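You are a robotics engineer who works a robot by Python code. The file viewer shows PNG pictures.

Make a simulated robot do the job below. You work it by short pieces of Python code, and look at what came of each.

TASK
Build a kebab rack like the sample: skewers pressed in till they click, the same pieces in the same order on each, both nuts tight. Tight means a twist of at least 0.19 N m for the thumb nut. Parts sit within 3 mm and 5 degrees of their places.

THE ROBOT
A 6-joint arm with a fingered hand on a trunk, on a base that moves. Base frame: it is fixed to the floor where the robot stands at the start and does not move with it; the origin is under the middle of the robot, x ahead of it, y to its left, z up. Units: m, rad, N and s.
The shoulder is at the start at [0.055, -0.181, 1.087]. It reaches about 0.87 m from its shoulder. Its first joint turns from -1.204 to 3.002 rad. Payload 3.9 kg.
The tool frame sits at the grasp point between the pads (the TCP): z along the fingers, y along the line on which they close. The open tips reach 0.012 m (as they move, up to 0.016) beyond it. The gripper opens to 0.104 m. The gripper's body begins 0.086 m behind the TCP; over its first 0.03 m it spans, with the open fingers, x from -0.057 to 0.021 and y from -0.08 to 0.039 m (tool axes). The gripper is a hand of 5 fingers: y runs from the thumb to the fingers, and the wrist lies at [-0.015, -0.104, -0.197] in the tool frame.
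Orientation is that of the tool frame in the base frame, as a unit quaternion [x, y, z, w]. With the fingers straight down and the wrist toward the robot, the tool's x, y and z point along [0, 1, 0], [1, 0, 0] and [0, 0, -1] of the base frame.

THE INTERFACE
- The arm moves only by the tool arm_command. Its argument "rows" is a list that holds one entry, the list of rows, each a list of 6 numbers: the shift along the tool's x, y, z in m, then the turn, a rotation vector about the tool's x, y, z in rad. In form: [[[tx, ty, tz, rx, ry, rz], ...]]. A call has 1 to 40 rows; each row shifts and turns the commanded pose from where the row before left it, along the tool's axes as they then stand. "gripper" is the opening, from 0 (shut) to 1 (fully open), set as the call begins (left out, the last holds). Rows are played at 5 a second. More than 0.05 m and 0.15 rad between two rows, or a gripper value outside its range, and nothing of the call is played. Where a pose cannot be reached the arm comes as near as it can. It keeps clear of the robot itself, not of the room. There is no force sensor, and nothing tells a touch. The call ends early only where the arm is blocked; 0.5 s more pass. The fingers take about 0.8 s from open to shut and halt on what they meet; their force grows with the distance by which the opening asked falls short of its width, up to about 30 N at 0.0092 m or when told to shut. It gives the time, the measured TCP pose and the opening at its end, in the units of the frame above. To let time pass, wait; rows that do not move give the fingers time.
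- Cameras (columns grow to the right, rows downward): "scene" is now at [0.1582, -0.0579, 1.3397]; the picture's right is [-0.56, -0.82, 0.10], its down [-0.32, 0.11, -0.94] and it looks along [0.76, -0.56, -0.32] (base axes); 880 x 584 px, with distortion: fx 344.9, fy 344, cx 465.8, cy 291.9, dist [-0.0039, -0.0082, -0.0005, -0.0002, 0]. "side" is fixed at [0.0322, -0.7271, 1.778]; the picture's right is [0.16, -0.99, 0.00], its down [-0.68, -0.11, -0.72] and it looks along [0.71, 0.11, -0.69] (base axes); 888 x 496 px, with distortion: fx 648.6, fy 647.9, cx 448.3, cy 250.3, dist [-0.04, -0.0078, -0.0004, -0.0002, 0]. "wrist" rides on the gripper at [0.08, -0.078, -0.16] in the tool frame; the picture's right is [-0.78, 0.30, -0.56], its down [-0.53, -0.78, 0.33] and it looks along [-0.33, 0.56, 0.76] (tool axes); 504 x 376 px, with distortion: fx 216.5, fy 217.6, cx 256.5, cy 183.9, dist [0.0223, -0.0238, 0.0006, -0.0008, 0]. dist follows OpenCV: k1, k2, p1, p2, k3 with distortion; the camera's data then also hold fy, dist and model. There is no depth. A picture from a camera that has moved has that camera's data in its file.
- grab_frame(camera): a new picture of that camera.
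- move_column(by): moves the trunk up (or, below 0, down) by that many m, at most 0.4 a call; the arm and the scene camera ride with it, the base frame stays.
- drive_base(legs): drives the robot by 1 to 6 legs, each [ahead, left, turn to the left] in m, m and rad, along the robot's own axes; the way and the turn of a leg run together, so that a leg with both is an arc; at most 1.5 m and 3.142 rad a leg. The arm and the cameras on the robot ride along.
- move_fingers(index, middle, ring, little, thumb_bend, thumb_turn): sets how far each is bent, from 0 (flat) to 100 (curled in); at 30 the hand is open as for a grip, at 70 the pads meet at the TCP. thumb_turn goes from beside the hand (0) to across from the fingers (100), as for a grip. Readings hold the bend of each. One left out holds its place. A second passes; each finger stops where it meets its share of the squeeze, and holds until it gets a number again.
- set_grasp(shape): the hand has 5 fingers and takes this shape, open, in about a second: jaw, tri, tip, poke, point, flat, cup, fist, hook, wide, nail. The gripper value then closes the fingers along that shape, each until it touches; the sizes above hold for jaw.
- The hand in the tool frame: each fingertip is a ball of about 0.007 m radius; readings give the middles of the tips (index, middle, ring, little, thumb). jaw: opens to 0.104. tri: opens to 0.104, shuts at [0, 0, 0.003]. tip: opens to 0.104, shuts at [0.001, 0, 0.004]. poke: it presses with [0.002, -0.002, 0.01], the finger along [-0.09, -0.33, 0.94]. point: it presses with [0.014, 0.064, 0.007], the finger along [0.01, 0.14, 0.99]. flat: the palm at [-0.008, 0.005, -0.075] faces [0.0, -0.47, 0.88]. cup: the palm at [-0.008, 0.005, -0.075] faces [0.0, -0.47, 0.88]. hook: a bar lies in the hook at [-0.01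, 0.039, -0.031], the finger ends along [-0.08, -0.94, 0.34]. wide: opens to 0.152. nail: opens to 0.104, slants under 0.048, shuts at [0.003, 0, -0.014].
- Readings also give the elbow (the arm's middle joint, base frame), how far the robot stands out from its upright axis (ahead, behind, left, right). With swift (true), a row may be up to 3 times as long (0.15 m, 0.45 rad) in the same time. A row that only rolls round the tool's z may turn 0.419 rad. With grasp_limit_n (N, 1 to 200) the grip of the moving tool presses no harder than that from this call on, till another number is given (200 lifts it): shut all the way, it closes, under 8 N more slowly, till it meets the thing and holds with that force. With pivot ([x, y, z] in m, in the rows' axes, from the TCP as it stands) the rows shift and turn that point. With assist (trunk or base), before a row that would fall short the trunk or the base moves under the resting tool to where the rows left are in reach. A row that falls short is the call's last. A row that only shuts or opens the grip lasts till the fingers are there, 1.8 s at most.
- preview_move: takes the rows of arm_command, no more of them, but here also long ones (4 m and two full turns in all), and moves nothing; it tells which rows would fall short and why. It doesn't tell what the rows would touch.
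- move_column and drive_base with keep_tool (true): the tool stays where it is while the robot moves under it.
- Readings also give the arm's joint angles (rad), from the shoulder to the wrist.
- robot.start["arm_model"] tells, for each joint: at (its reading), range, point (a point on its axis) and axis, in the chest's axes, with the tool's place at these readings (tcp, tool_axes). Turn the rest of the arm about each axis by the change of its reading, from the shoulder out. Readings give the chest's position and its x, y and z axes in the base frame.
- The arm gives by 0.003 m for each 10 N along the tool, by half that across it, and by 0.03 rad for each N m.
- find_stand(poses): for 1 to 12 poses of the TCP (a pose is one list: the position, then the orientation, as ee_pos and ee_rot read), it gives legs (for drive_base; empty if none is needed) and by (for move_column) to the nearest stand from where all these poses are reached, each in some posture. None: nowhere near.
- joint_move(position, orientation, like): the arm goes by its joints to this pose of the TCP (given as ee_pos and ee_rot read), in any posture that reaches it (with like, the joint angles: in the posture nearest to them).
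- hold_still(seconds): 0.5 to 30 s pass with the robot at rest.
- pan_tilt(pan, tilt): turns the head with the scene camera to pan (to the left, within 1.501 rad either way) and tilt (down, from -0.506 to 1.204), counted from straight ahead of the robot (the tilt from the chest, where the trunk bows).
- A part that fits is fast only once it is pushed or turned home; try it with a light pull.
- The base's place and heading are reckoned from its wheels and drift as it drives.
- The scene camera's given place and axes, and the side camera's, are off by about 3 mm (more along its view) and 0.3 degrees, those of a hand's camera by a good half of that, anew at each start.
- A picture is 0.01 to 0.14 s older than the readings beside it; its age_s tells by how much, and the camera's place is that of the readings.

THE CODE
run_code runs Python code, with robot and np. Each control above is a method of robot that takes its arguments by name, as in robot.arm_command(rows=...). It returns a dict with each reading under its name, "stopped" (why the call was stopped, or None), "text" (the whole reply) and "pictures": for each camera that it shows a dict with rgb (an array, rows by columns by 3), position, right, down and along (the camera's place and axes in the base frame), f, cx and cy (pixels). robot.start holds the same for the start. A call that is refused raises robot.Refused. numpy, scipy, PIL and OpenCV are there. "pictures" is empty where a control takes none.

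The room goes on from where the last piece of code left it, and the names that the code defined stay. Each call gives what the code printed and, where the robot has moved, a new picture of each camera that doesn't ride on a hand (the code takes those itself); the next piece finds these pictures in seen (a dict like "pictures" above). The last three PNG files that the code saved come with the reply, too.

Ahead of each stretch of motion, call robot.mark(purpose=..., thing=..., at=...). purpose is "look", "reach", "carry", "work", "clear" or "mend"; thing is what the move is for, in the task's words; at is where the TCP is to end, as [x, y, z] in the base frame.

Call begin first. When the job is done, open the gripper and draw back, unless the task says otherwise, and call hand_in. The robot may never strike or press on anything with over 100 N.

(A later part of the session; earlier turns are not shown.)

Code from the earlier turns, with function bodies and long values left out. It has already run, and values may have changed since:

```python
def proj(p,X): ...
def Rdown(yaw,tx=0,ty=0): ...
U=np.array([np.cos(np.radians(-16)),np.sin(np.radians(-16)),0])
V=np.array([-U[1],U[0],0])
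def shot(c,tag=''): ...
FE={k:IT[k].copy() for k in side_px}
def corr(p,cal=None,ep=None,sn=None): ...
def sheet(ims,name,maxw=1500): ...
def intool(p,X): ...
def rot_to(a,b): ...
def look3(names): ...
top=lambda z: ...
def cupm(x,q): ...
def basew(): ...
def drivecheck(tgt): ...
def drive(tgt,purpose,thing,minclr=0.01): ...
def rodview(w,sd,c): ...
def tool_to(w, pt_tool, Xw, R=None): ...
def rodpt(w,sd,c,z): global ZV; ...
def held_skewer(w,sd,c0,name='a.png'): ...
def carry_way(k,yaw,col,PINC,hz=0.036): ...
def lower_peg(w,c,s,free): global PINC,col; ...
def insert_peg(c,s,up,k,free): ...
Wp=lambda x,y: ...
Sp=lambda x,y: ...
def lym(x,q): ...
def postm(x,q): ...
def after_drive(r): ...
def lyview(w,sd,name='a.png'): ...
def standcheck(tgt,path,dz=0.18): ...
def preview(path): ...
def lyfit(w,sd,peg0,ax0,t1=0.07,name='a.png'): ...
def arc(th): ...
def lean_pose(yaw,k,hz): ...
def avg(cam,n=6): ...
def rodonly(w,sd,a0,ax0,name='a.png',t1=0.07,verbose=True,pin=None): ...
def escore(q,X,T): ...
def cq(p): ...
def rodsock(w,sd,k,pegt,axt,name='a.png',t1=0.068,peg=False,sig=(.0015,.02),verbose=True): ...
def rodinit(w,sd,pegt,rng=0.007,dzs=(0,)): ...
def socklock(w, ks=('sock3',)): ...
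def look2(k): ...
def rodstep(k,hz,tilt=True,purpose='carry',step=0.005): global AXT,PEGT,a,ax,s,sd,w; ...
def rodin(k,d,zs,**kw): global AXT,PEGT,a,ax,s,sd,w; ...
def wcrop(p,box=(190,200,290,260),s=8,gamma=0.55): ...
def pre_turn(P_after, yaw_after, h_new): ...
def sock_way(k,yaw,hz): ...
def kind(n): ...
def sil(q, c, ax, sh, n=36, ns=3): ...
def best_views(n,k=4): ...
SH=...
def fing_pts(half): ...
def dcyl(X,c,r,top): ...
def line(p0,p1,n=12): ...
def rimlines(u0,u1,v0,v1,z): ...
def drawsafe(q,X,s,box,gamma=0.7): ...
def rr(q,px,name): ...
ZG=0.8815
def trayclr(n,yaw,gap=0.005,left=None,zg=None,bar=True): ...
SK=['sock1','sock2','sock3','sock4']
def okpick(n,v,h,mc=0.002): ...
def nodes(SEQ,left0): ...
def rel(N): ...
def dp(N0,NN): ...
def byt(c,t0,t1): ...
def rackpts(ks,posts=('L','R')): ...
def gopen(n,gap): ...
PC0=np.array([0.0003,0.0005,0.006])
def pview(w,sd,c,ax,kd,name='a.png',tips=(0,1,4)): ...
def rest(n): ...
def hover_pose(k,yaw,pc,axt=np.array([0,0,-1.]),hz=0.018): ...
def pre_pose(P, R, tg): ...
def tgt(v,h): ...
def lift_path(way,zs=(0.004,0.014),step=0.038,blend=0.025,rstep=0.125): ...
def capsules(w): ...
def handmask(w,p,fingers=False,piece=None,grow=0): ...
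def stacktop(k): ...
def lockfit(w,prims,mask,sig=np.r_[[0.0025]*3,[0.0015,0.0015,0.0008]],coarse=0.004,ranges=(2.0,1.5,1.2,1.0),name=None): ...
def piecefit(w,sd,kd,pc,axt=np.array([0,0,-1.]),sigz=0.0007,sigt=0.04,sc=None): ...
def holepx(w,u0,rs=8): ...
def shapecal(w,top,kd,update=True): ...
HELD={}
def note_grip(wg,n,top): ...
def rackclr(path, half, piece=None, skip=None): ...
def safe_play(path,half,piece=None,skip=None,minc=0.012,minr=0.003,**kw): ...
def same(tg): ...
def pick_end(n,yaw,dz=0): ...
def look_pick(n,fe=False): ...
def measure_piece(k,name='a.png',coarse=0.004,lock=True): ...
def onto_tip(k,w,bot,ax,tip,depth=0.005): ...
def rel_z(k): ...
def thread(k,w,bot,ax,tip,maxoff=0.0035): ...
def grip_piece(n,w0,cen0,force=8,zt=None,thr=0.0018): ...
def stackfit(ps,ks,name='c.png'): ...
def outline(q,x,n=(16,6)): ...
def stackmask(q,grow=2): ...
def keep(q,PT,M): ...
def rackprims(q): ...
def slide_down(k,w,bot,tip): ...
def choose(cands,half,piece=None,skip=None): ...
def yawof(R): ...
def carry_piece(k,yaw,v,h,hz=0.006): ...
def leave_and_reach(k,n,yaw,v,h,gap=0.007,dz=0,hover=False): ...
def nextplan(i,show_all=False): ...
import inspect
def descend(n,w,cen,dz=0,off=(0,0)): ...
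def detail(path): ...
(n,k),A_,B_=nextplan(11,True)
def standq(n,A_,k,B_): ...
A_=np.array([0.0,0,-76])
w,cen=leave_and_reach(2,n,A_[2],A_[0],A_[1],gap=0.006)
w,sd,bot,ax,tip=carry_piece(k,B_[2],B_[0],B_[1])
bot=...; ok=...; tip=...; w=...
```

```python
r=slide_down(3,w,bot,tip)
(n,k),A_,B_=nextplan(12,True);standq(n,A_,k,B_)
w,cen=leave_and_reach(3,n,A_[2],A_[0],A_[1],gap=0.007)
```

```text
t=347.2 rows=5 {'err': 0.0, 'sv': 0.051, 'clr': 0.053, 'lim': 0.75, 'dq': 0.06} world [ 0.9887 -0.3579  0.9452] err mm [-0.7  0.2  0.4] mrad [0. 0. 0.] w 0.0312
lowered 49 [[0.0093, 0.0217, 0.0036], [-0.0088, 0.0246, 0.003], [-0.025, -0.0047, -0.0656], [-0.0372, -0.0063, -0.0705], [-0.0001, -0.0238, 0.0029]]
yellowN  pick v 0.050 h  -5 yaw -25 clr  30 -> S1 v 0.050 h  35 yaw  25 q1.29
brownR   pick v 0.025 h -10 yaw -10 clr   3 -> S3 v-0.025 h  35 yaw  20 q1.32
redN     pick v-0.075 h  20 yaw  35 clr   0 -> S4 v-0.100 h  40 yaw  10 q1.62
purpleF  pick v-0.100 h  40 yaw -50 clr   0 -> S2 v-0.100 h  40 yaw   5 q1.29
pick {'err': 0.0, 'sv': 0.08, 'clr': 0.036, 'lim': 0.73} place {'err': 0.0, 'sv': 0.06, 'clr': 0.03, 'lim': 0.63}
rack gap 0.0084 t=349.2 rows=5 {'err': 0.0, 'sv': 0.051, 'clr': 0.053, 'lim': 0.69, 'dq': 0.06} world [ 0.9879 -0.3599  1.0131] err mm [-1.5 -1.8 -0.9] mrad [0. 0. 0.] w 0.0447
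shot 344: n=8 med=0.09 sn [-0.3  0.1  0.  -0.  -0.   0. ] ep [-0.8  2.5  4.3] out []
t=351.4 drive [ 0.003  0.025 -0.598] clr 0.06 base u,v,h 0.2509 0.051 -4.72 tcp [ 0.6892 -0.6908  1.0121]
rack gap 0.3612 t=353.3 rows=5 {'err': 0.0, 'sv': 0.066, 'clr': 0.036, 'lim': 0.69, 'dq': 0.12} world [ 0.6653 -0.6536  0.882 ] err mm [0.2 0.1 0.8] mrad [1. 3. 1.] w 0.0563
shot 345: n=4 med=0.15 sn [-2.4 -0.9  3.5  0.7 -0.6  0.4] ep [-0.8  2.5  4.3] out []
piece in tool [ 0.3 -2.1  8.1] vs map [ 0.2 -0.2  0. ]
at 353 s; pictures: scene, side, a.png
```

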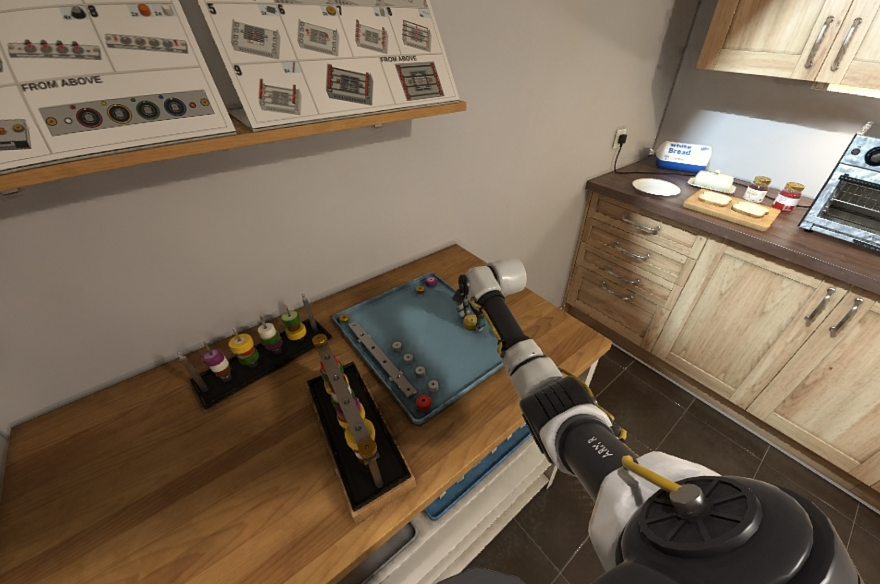

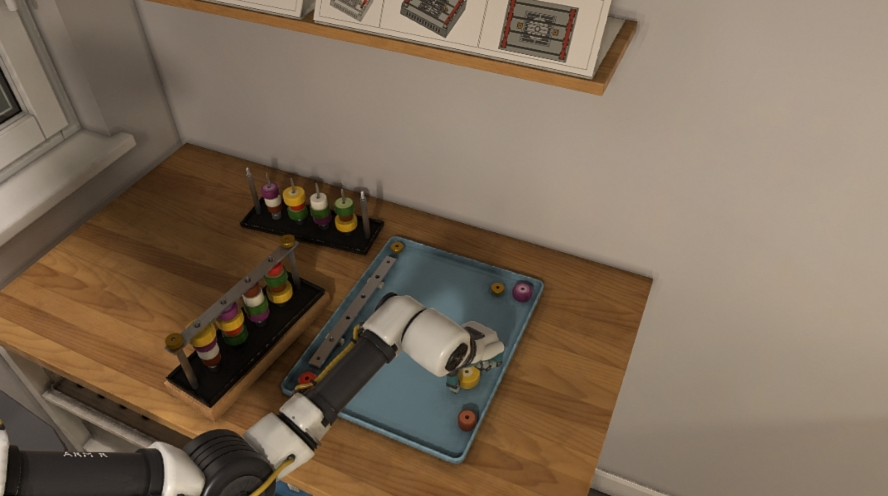

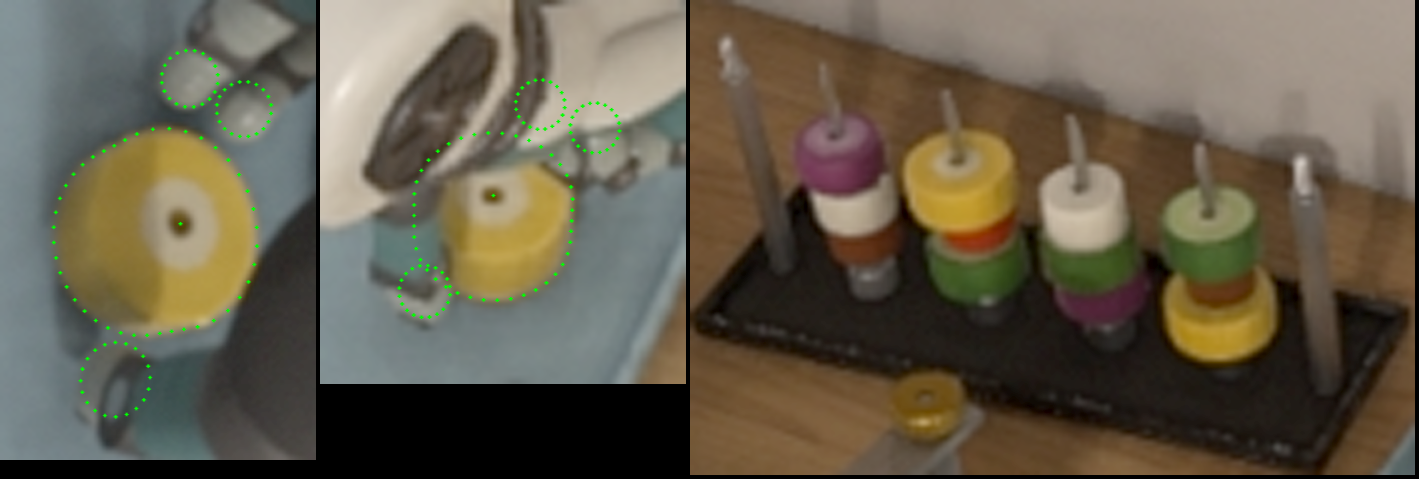

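```python
r=grip_piece(n,w,cen,thr=0.002)
w,sd,bot,ax,tip=carry_piece(k,B_[2],B_[0],B_[1]);ok=False
if np.linalg.norm(HELD['du'])<1.3: ok,w,bot,tip=thread(k,w,bot,ax,tip)
print(ok)
```

```text
t 354.6 w 0.0375 [55.0, 56.0, 96.0, 98.0, 55.0, 100.0] [[0.0085, 0.0254, 0.0032], [-0.0087, 0.0257, 0.0039], [-0.0249, -0.0072, -0.0582], [-0.0349, -0.0082, -0.0646], [-0.0001, -0.0267, 0.0026]]
grip: top in tool [ 1.2 -1.  -1.9] moved [ 1.3 -0.3  0. ]
z before/after -1.6 -1.9 top [ 1.1 -1.  -1.7] width 0.0375
rack gap 0.3094 t=356.6 rows=8 {'err': 0.0, 'sv': 0.065, 'clr': 0.04, 'lim': 0.62, 'dq': 0.09} world [ 0.7265 -0.6409  1.0202] err mm [ 0.4 -3.2  1.5] mrad [4. 4. 0.] w 0.036
shot 348: n=7 med=0.11 sn [-0.4  0.4  0.  -0.  -0.   0.1] ep [-0.2  1.1 -6.2] out []
t=359.0 drive [ 0.005 -0.001  0.693] clr 0.051 base u,v,h 0.2627 0.0482 34.38 tcp [ 1.0181 -0.208   1.0198]
width 0.036 0.0375
lock [ 1.5  0.3 -2.6  0.5  0.   0.1] n 88 mad 0.33
bottom hole - tip [  1.41 -12.38  20.73] axis [ 0.003 -0.004  1.   ] | hole px moved [-0.09 -0.13] | side: left,up [ 0.8 -1.3] lower by 0.25
t=360.2 rows=5 {'err': 0.0, 'sv': 0.064, 'clr': 0.048, 'lim': 0.63, 'dq': 0.03} world [ 1.0166 -0.1958  1.0039] err mm [-0.1 -0.2  0.3] mrad [-0. -0. -0.] w 0.036
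lock [ 0.1  0.1 -2.3 -0.1 -1.   0.2] n 80 mad 0.36
bottom hole - tip [ 0.21 -0.56  3.41] axis [ 0.003 -0.002  1.   ] | hole px moved [-0.07 -0.16] | side: left,up [1.  0.6] lower by -0.52
t=361.9 rows=4 {'err': 0.0, 'sv': 0.066, 'clr': 0.045, 'lim': 0.65, 'dq': 0.02} world [ 1.0165 -0.1936  0.9978] err mm [0.  1.5 2.6] mrad [-0. -0. -0.] w 0.036
lock [ 1.7  0.1 -3.3  0.2 -1.   0. ] n 83 mad 0.35
bottom hole - tip [ 0.31  0.92 -3.75] axis [ 0.002 -0.001  1.   ] | hole px moved [-0.07 -0.19] | side: left,up [ 0.5 -0.7] lower by 0.12
threaded dz lag 2.6
True
at 362 s; pictures: scene, side, a.png
```

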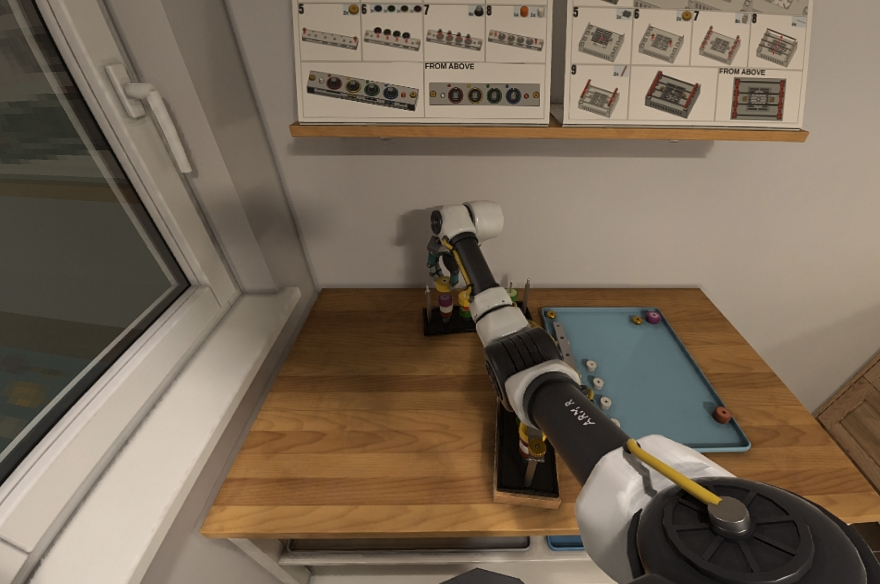

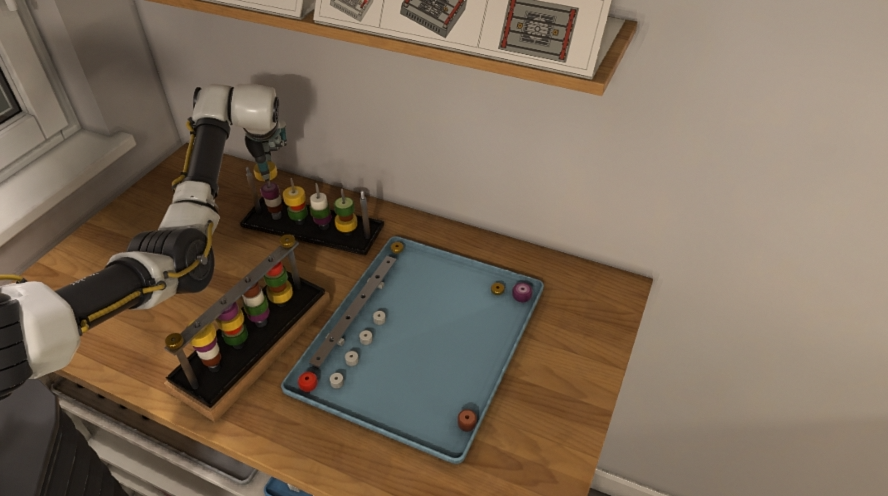

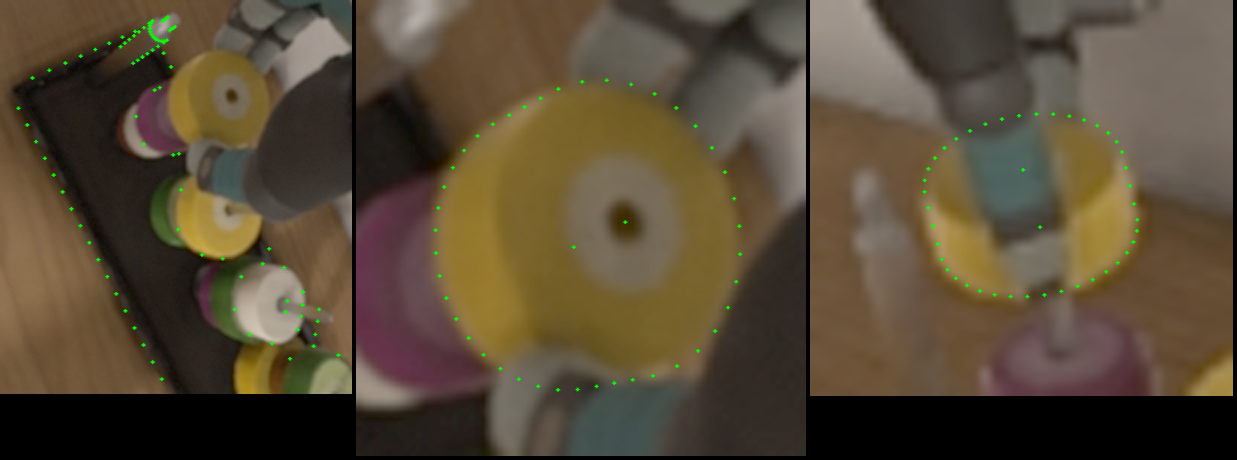

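```python
r=slide_down(0,w,bot,tip)
(n,k),A_,B_=nextplan(13,True);standq(n,A_,k,B_)
print([(y_,round(trayclr(n,y_,gap=0.005)*1e3,1)) for y_ in range(-90,91,10)],FE[n]@U,FE[n]@V)
sd=shot('side');sheet([wcrop(sd,(240,150,385,255),5,0.7),wcrop(shot('wrist'),(150,60,400,300),3,0.6)],'a.png',1800)
```

```text
t=363.0 rows=4 {'err': 0.0, 'sv': 0.063, 'clr': 0.036, 'lim': 0.68, 'dq': 0.03} world [ 1.0162 -0.195   0.9649] err mm [-0.1  0.8  1.2] mrad [ 1.  2. -0.] w 0.036
lowered 31 [[0.009, 0.0251, 0.0041], [-0.0072, 0.0251, 0.0044], [-0.0256, -0.0042, -0.0648], [-0.0368, -0.0059, -0.0701], [-0.0001, -0.0267, 0.0026]]
brownR   pick v 0.025 h -10 yaw -10 clr   3 -> S3 v-0.025 h  35 yaw  20 q1.32
redN     pick v-0.075 h  20 yaw  35 clr   0 -> S4 v-0.100 h  40 yaw  10 q1.62
purpleF  pick v-0.100 h  40 yaw -50 clr   0 -> S2 v-0.100 h  40 yaw   5 q1.29
pick {'err': 0.0, 'sv': 0.085, 'clr': 0.036, 'lim': 0.63} place {'err': 0.0, 'sv': 0.058, 'clr': 0.045, 'lim': 0.65}
[(-90, np.float64(-7.2)), (-80, np.float64(-7.2)), (-70, np.float64(-7.2)), (-60, np.float64(-7.2)), (-50, np.float64(-7.2)), (-40, np.float64(-7.2)), (-30, np.float64(-5.8)), (-20, np.float64(-1.6)), (-10, np.float64(3.0)), (0, np.float64(1.1)), (10, np.float64(-3.2)), (20, np.float64(-7.1)), (30, np.float64(-8.2)), (40, np.float64(-8.2)), (50, np.float64(-8.2)), (60, np.float64(-8.2)), (70, np.float64(-8.2)), (80, np.float64(-8.2)), (90, np.float64(-8.2))] 0.7405435569412162 -0.4803725775523559
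at 363 s; pictures: scene, side, a.png
```

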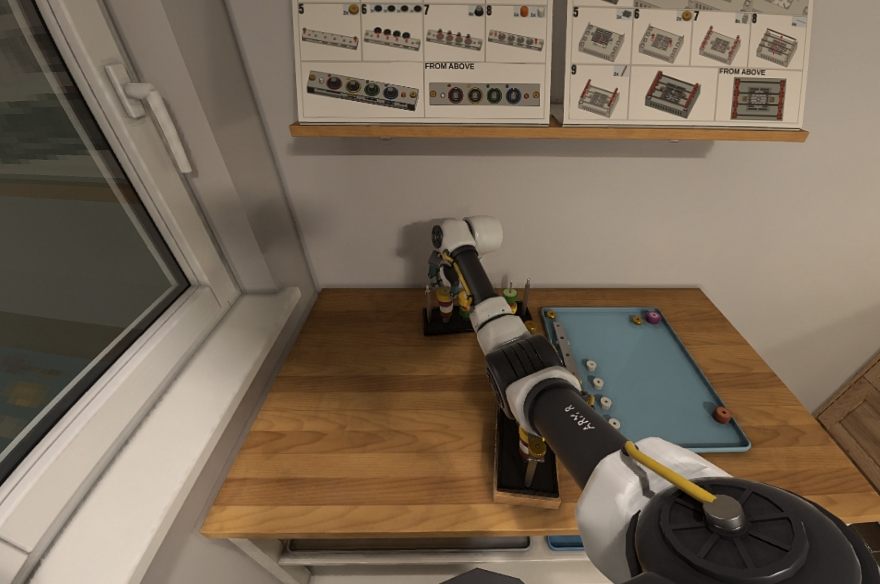

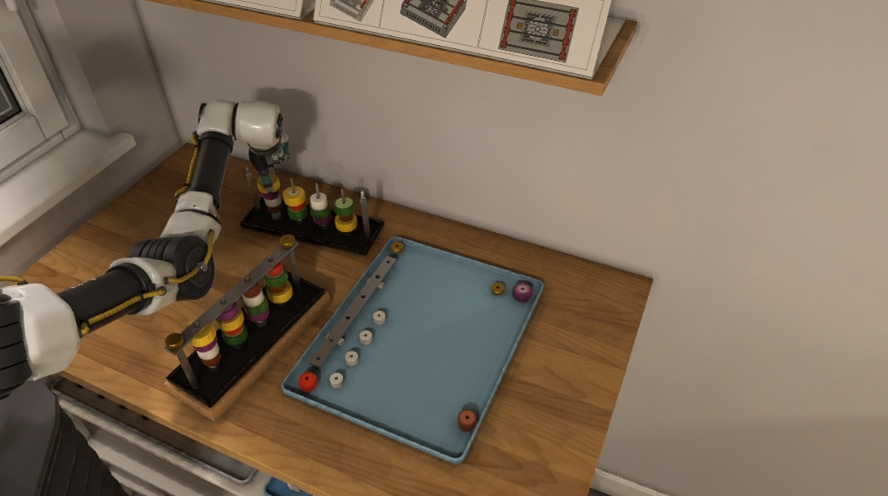

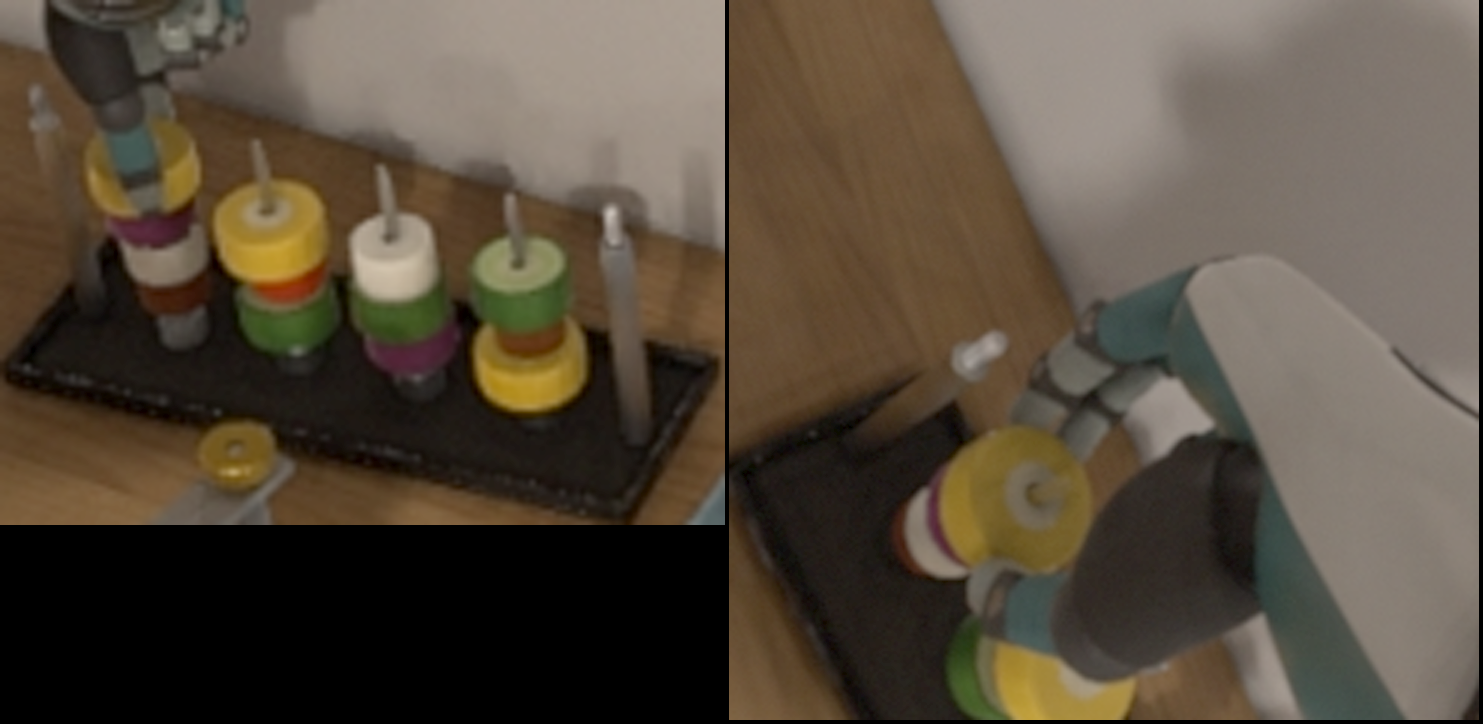

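```python
print([(y_,round(trayclr(n,y_,gap=0.005)*1e3,1)) for y_ in range(-12,0,2)])
A_=np.array([0.048,-10,-7]);standq(n,A_,k,B_)
w,cen=leave_and_reach(0,n,A_[2],A_[0],A_[1],gap=0.005,hover=True)
```

```text
[(-12, np.float64(2.1)), (-10, np.float64(3.0)), (-8, np.float64(3.9)), (-6, np.float64(3.7)), (-4, np.float64(2.8)), (-2, np.float64(1.9))]
pick {'err': 0.0, 'sv': 0.074, 'clr': 0.036, 'lim': 0.64} place {'err': 0.0, 'sv': 0.058, 'clr': 0.045, 'lim': 0.65}
rack gap 0.0162 t=364.8 rows=4 {'err': 0.0, 'sv': 0.063, 'clr': 0.036, 'lim': 0.63, 'dq': 0.06} world [ 1.0142 -0.1959  1.0146] err mm [-2.1 -0.2  0.6] mrad [-0. -0. -0.] w 0.0511
shot 357: n=8 med=0.12 sn [ 0.  -0.3 -0.   0.   0.   0. ] ep [-1.3  2.4  7.9] out []
t=367.4 drive [-0.007  0.001 -0.775] clr 0.042 base u,v,h 0.2538 0.0516 -10.71 tcp [ 0.6658 -0.6746  1.0128]
rack gap 0.3821 t=369.1 rows=6 {'err': 0.0, 'sv': 0.07, 'clr': 0.056, 'lim': 0.62, 'dq': 0.1} world [ 0.5784 -0.6655  0.9013] err mm [-0.5  0.6 -0. ] mrad [ 3. -0. -4.] w 0.0388
shot 358: n=3 med=0.13 sn [-0.5 -2.3 -0.4  0.9 -0.3  0.4] ep [-1.3  2.4  7.9] out ['cup3']
piece in tool [ 0.6 -1.1 27.6] vs map [-0.4  0.9  0. ]
at 369 s; pictures: scene, side, a.png
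```

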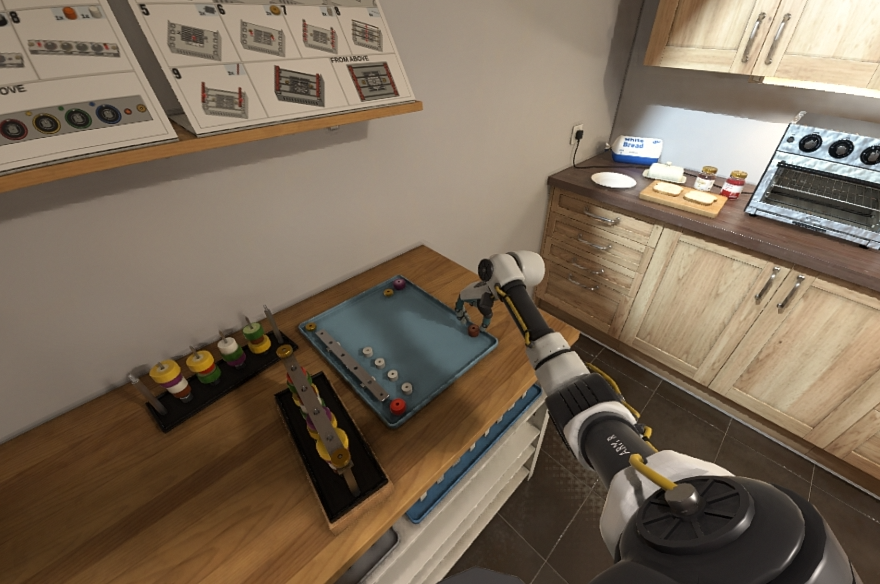

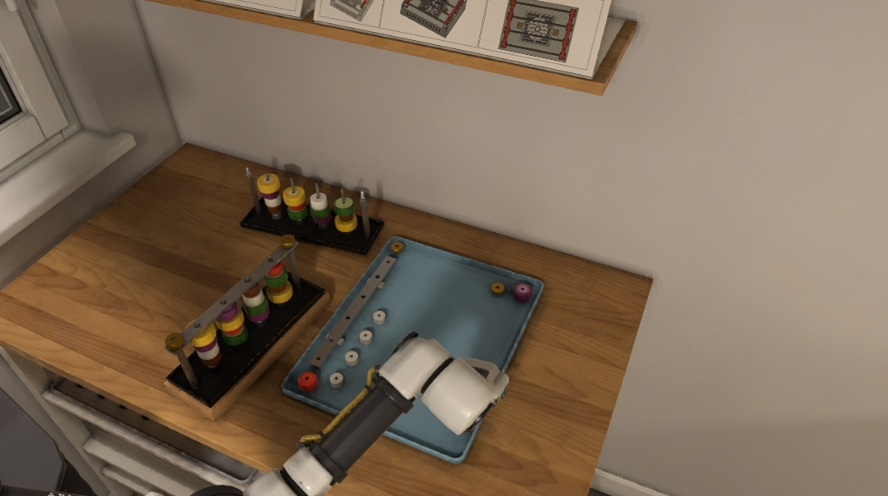

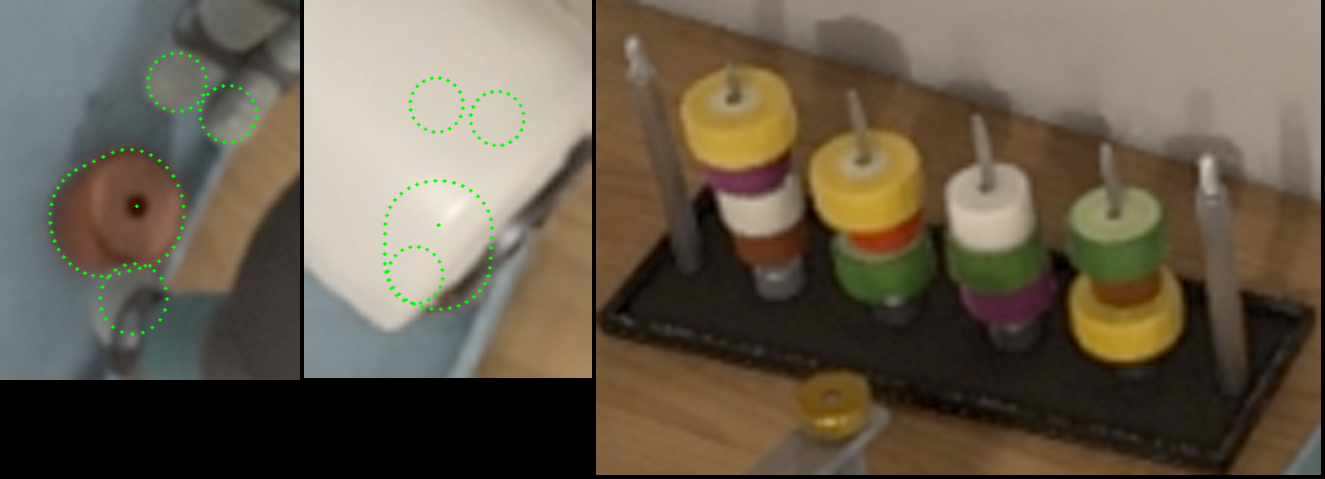

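```python
w,cen=descend(n,w,cen,dz=0.001,off=(-0.0005,-0.001))
e_=intool(w,cen)-PC0
assert np.abs(e_).max()<0.004
r=grip_piece(n,w,cen,thr=0.002)
w,sd,bot,ax,tip=carry_piece(k,B_[2],B_[0],B_[1]);ok=False
if np.linalg.norm(HELD['du'])<1.3: ok,w,bot,tip=thread(k,w,bot,ax,tip)
print(ok)
```

```text
t=370.2 rows=4 {'err': 0.0, 'sv': 0.071, 'clr': 0.036, 'lim': 0.73, 'dq': 0.04} world [ 0.5777 -0.6647  0.8823] err mm [-0.7  0.6  1.6] mrad [ 3. -0. -7.] w 0.0388
shot 360: n=2 med=0.02 sn [-0.8 -0.2 -1.2  0.3 -0.6 -0.1] ep [-1.3  2.4  7.9] out ['cup2']
piece in tool [-1.1 -0.9  7.1] vs map [-1.3  0.9  0. ]
t 371.7 w 0.0247 [63.0, 61.0, 98.0, 99.0, 60.0, 100.0] [[0.0083, 0.016, 0.0043], [-0.0081, 0.019, 0.0039], [-0.0251, -0.0072, -0.0597], [-0.036, -0.0067, -0.0658], [-0.0001, -0.0198, 0.003]]
few features ['nutB']
grip: top in tool [-2.2 -0.6 -2.5] moved [-1.4  0.6  0. ]
z before/after -2.6 -2.5 top [-2.1 -0.6 -2.6] width 0.0247
rack gap 0.4255 t=374.4 rows=8 {'err': 0.0, 'sv': 0.061, 'clr': 0.04, 'lim': 0.63, 'dq': 0.11} world [ 0.64   -0.7068  1.0179] err mm [0.  1.4 0. ] mrad [-1. -3.  1.] w 0.0235
shot 363: n=3 med=0.14 sn [-0.4 -0.5 -0.   0.   0.   0.1] ep [0.1 3.5 0.4] out []
t=377.0 drive [-0.014 -0.077  0.796] clr 0.054 base u,v,h 0.2542 -0.0241 34.53 tcp [ 0.9947 -0.3054  1.0184]
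width 0.0225 0.0247
lock [-1.6 -1.8  0.4 -0.1 -1.6  0.3] n 123 mad 0.4
bottom hole - tip [-2.7  -4.39 18.95] axis [-0.005  0.001  1.   ] | hole px moved [0.28 0.18] | side: left,up [1.1 1.2] lower by -0.7
t=378.4 rows=4 {'err': 0.0, 'sv': 0.062, 'clr': 0.059, 'lim': 0.66, 'dq': 0.04} world [ 0.9974 -0.3014  1.0022] err mm [-0.  -0.4 -1.7] mrad [ 0. -3. -2.] w 0.0228
lock [-1.7 -0.7  2.1 -0.3 -0.8  0.2] n 112 mad 0.36
bottom hole - tip [-0.19  0.3   4.77] axis [-0.003  0.001  1.   ] | hole px moved [0.4  0.31] | side: left,up [1.3 1.3] lower by -0.81
t=379.5 rows=4 {'err': 0.0, 'sv': 0.061, 'clr': 0.059, 'lim': 0.69, 'dq': 0.04} world [ 0.9978 -0.3018  0.9945] err mm [ 0.2 -0.4  0.3] mrad [ 0. -3. -2.] w 0.0228
lock [-0.3 -0.6  0.3 -0.5 -1.1  0.2] n 117 mad 0.31
bottom hole - tip [ 0.5  -0.98 -4.69] axis [-0.004 -0.001  1.   ] | hole px moved [0.4  0.36] | side: left,up [ 0.8 -0.2] lower by -0.2
threaded dz lag 0.3
True
at 380 s; pictures: scene, side, a.png
```

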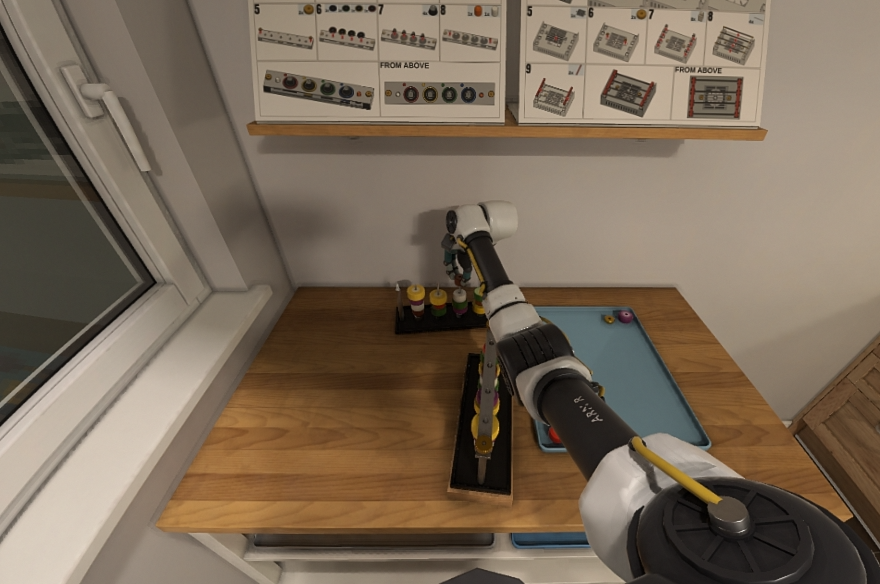

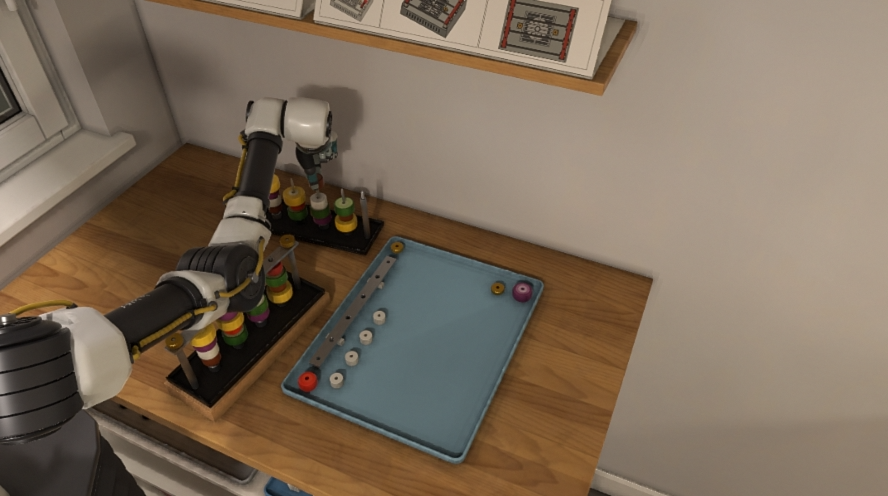

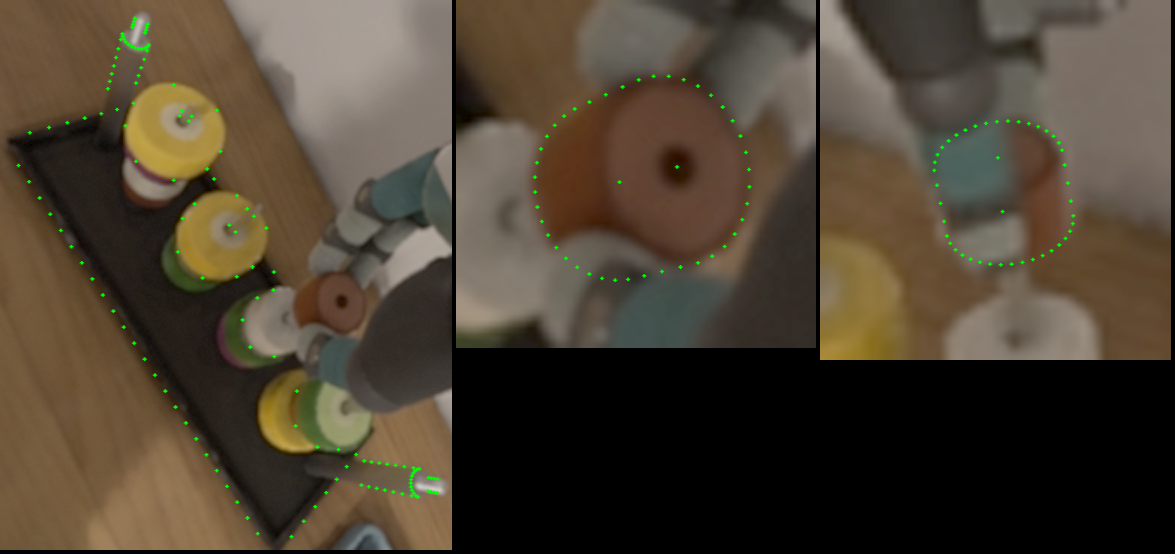

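```python
r=slide_down(2,w,bot,tip)
(n,k),A_,B_=nextplan(14,True);standq(n,A_,k,B_)
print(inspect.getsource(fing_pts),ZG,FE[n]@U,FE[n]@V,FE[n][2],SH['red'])
for zg in(ZG,ZG+0.002,ZG+0.004):
    print([(y_,float(round(trayclr(n,y_,gap=0.003,zg=zg)*1e3,1))) for y_ in range(-150,151,10)])
sd=avg('side',4);sheet([wcrop(sd,(275,330,375,410),9,0.7)],'a.png',1800)
```

```text
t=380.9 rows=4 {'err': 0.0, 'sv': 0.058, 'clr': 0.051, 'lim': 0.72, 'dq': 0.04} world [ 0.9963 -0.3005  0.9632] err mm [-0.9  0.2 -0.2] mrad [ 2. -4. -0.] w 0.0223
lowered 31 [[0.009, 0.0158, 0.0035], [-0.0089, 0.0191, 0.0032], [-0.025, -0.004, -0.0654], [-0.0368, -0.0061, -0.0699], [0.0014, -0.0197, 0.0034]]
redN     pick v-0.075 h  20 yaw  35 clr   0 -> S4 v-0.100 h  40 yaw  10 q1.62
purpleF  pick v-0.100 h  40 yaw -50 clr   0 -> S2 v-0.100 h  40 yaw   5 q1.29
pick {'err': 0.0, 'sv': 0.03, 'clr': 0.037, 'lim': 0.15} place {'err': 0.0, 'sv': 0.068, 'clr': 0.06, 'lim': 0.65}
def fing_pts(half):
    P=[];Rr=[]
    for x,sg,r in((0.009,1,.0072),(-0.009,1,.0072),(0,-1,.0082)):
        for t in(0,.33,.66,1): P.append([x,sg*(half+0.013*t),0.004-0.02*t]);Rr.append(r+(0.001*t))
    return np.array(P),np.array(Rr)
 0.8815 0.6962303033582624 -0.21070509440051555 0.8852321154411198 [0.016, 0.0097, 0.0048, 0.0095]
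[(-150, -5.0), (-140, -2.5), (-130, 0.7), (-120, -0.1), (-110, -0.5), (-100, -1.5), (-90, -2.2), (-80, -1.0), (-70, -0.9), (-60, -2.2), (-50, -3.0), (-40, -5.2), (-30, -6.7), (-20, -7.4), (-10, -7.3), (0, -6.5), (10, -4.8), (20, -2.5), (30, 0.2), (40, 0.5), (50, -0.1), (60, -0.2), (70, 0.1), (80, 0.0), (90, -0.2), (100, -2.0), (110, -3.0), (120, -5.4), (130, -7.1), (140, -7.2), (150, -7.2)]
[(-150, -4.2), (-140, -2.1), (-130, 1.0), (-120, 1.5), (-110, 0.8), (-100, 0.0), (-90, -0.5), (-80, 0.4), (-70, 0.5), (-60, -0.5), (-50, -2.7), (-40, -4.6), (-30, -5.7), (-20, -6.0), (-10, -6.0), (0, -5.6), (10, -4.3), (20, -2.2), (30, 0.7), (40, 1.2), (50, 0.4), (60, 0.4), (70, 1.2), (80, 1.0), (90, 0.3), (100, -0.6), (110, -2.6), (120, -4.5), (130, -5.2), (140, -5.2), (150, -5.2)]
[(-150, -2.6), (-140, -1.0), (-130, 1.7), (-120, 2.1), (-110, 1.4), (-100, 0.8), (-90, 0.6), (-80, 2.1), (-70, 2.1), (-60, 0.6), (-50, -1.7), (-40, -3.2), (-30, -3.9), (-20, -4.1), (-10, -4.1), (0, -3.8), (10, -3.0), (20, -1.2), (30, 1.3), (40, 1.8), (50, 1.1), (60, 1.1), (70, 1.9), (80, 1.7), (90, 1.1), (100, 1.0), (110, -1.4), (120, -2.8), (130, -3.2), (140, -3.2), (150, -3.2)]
at 381 s; pictures: scene, side, a.png
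```

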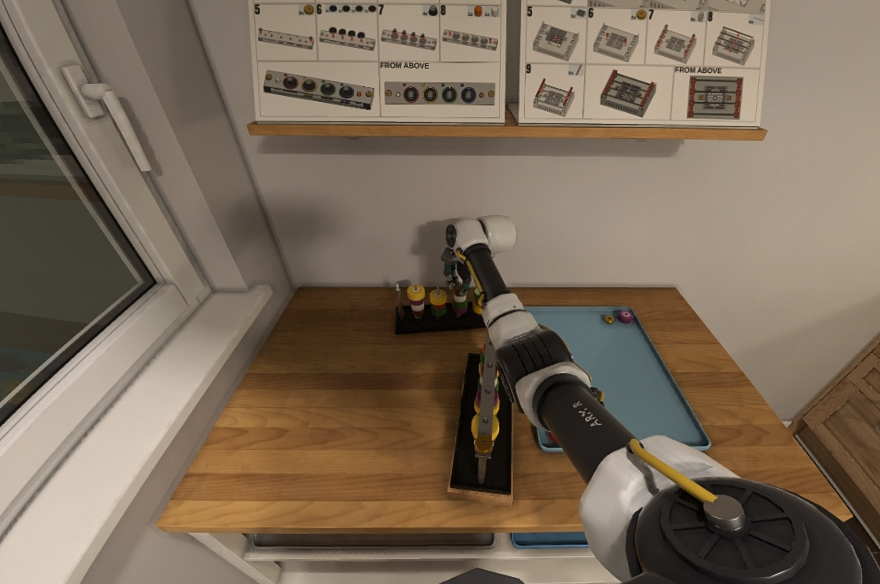

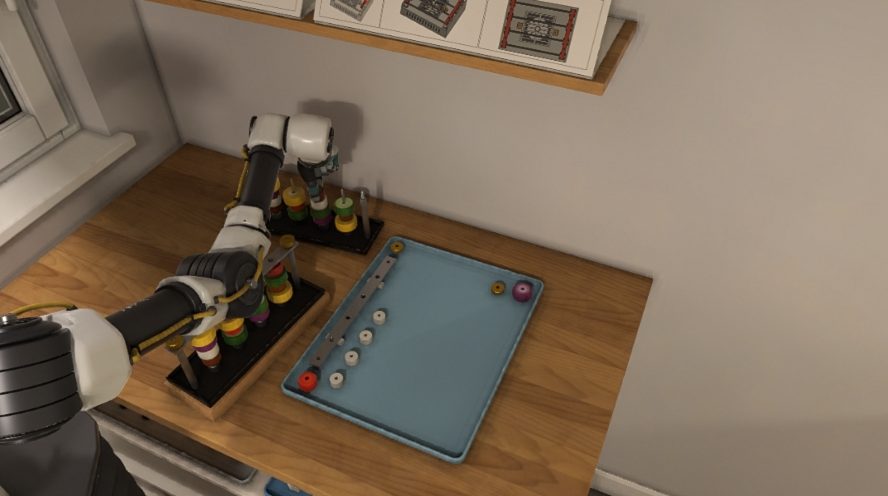

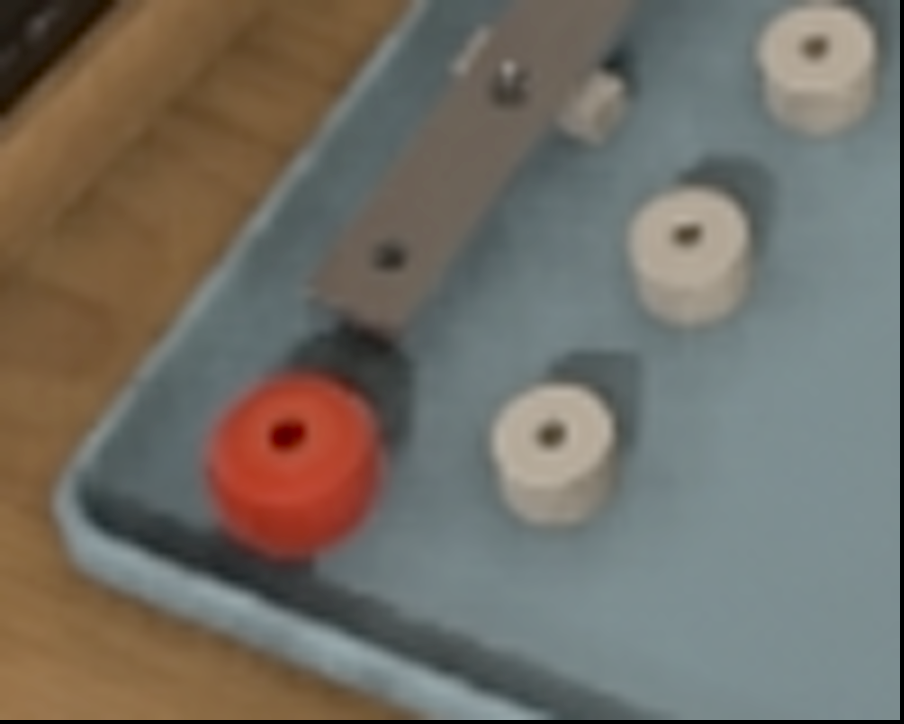

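```python
import cv2
def topview(p,u0,u1,v0,v1,z,s=8000,gamma=0.7):
    q=corr(p) if p.get('cam','')!='side' else cq(p)
    us=np.arange(u1,u0,-1/s);vs=np.arange(v1,v0,-1/s);uu,vv=np.meshgrid(us,vs,indexing='ij')
    P=uu.reshape(-1,1)*U+vv.reshape(-1,1)*V+np.array([0,0,z]);uv=proj(q,P).reshape(len(us),len(vs),2).astype(np.float32)
    im=cv2.remap(np.asarray(p['rgb']).astype(np.float32),uv[...,0],uv[...,1],cv2.INTER_CUBIC);im=(255*(np.clip(im,0,255)/255)**gamma).astype(np.uint8)
    return im,(lambda u,v:(int(round((v1-v)*s)),int(round((u1-u)*s))))
print(sd.keys())
def clr2(n,yaw,ox,oy,half,zg,self_=True):
    P,Rr=fing_pts(half);X=np.r_[FE[n][:2],zg]+(P+[ox,oy,0])@Rdown(yaw).T;D={}
    for k in('cup1','cup2','nutA','nutB'): D[k]=dcyl(X,FE[k],0.0122,0.880)
    u,v=X@U,X@V;dz=np.maximum(X[:,2]-0.879,0)
    D['bar']=np.hypot(np.hypot(np.maximum(np.abs(u-0.8695)-0.139,0),np.maximum(np.abs(v+0.2005)-0.0105,0)),dz)
    d=np.minimum.reduce([u-0.6695,1.073-u,v+0.4968,-0.176-v]);D['rim']=np.hypot(np.maximum(d,0),np.maximum(X[:,2]-0.8775,0))
    if self_: D['self']=dcyl(X,FE[n],SH[kind(n)][0]-0.0003,0.883)
    return {k:float((v_-Rr).min()) for k,v_ in D.items()}
res=[]
for y_ in range(-135,100,5):
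    best=max(((min(clr2(n,y_,ox,oy,hf,0.8820).values()),y_,ox,oy,hf) for ox in(-.002,-.001,0,.001,.002) for oy in(-.002,-.001,0) for hf in(.024,.025,.026)))
    res.append(best)
for b_ in res:
    if b_[0]>0.0002: print(np.round([b_[0]*1e3,b_[1],b_[2]*1e3,b_[3]*1e3,b_[4]*1e3],1),{k_:round(v_*1e3,1) for k_,v_ in clr2(n,*b_[1:],0.882).items() if v_<0.01})
im,f_=topview(sd,0.655,0.76,-0.275,-0.16,0.878)
for y_,col in((35,(0,255,0)),(-70,(255,255,0))):
    P,Rr=fing_pts(0.025);X=np.r_[FE[n][:2],0.882]+(P[::4]+[0,-0.001,0])@Rdown(y_).T
    for x_,r_ in zip(X,Rr[::4]): cv2.circle(im,f_(x_@U,x_@V),int(r_*8000),col,1)
cv2.circle(im,f_(FE[n]@U,FE[n]@V),128,(255,255,255),1);cv2.circle(im,f_(FE['cup1']@U,FE['cup1']@V),98,(255,255,255),1)
cv2.rectangle(im,f_(0.76,-0.176),f_(0.6695,-0.275),(255,255,255),1);cv2.rectangle(im,f_(0.76,-0.19),f_(0.7305,-0.211),(255,255,255),1)
from PIL import Image
Image.fromarray(im).save('a.png')
```

```text
dict_keys(['position', 'right', 'down', 'along', 'f', 'cx', 'cy', 'fy', 'dist', 'model', 'age_s', 'rgb', 'cam', 'tag', 'epoch', 'read', 'i', 'rgb1', 'rgbf'])
[   1.8 -135.     2.    -1.    25. ] {'rim': 1.8, 'self': 2.1}
[   2.1 -130.     2.     0.    26. ] {'cup1': 8.6, 'rim': 2.1, 'self': 2.2}
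[   1.2 -125.     2.     0.    26. ] {'cup1': 6.5, 'rim': 1.2, 'self': 2.2}
[   1.2 -120.     2.     0.    25. ] {'cup1': 4.3, 'rim': 1.3, 'self': 1.2}
[   0.8 -115.     2.     0.    25. ] {'cup1': 2.3, 'rim': 0.8, 'self': 1.2}
[   0.5 -110.     2.     0.    25. ] {'cup1': 0.6, 'rim': 0.5, 'self': 1.2}
[   0.4 -105.    -2.     0.    25. ] {'cup1': 2.0, 'rim': 0.4, 'self': 1.2}
[   0.6 -100.    -2.     0.    25. ] {'cup1': 0.7, 'rim': 0.6, 'self': 1.2}
[  1. -95.  -2.  -1.  24.] {'cup1': 1.2, 'rim': 1.0, 'self': 1.1}
[  0.9 -90.   -2.   -1.   24. ] {'cup1': 0.9, 'rim': 1.5, 'self': 1.1}
[  1.1 -85.    2.   -1.   24. ] {'cup1': 1.2, 'rim': 1.2, 'self': 1.1}
[  1.5 -80.   -1.   -2.   25. ] {'cup1': 1.8, 'rim': 1.5, 'self': 1.5}
[  2.1 -75.    1.   -1.   25. ] {'cup1': 2.3, 'rim': 2.3, 'self': 2.1}
[  1.8 -70.    0.   -2.   25. ] {'cup1': 2.1, 'rim': 2.4, 'self': 1.8}
[  1.1 -65.    2.   -1.   24. ] {'cup1': 1.1, 'bar': 7.5, 'rim': 3.0, 'self': 1.1}
[  0.9 -60.    2.   -1.   24. ] {'cup1': 0.9, 'bar': 5.5, 'rim': 1.5, 'self': 1.1}
[  0.3 -55.    2.   -1.   24. ] {'cup1': 1.2, 'bar': 3.8, 'rim': 0.3, 'self': 1.1}
[ 0.7 25.  -2.  -1.  24. ] {'bar': 1.0, 'rim': 0.7, 'self': 1.1}
[ 1.2 30.  -2.  -1.  25. ] {'bar': 1.2, 'rim': 1.5, 'self': 2.1}
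[ 2.1 35.  -1.  -1.  25. ] {'bar': 2.8, 'rim': 2.5, 'self': 2.1}
[ 2.3 40.  -1.  -2.  26. ] {'bar': 4.1, 'rim': 2.3, 'self': 2.4}
[ 2.1 45.  -2.  -1.  25. ] {'bar': 4.8, 'rim': 2.1, 'self': 2.1}
[ 1.8 50.   0.  -2.  25. ] {'bar': 8.4, 'rim': 1.8, 'self': 1.8}
[ 1.7 55.   0.  -2.  25. ] {'rim': 1.7, 'self': 1.8}
[ 1.8 60.   0.  -2.  25. ] {'rim': 1.8, 'self': 1.8}
[ 1.8 65.   0.  -2.  25. ] {'rim': 2.0, 'self': 1.8}
[ 1.8 70.   0.  -2.  25. ] {'cup1': 8.3, 'rim': 2.3, 'self': 1.8}
[ 2. 75.  2. -2. 26.] {'cup1': 7.3, 'rim': 2.0, 'self': 2.1}
[ 1.8 80.   0.  -2.  25. ] {'cup1': 3.5, 'rim': 2.2, 'self': 1.8}
[ 1.5 85.   2.  -2.  26. ] {'cup1': 2.4, 'rim': 1.5, 'self': 2.1}
[ 1.5 90.   2.  -1.  25. ] {'cup1': 1.6, 'rim': 1.5, 'self': 2.1}
[ 0.8 95.   2.  -1.  24. ] {'cup1': 0.8, 'rim': 1.0, 'self': 1.1}
at 381 s; pictures: a.png
```

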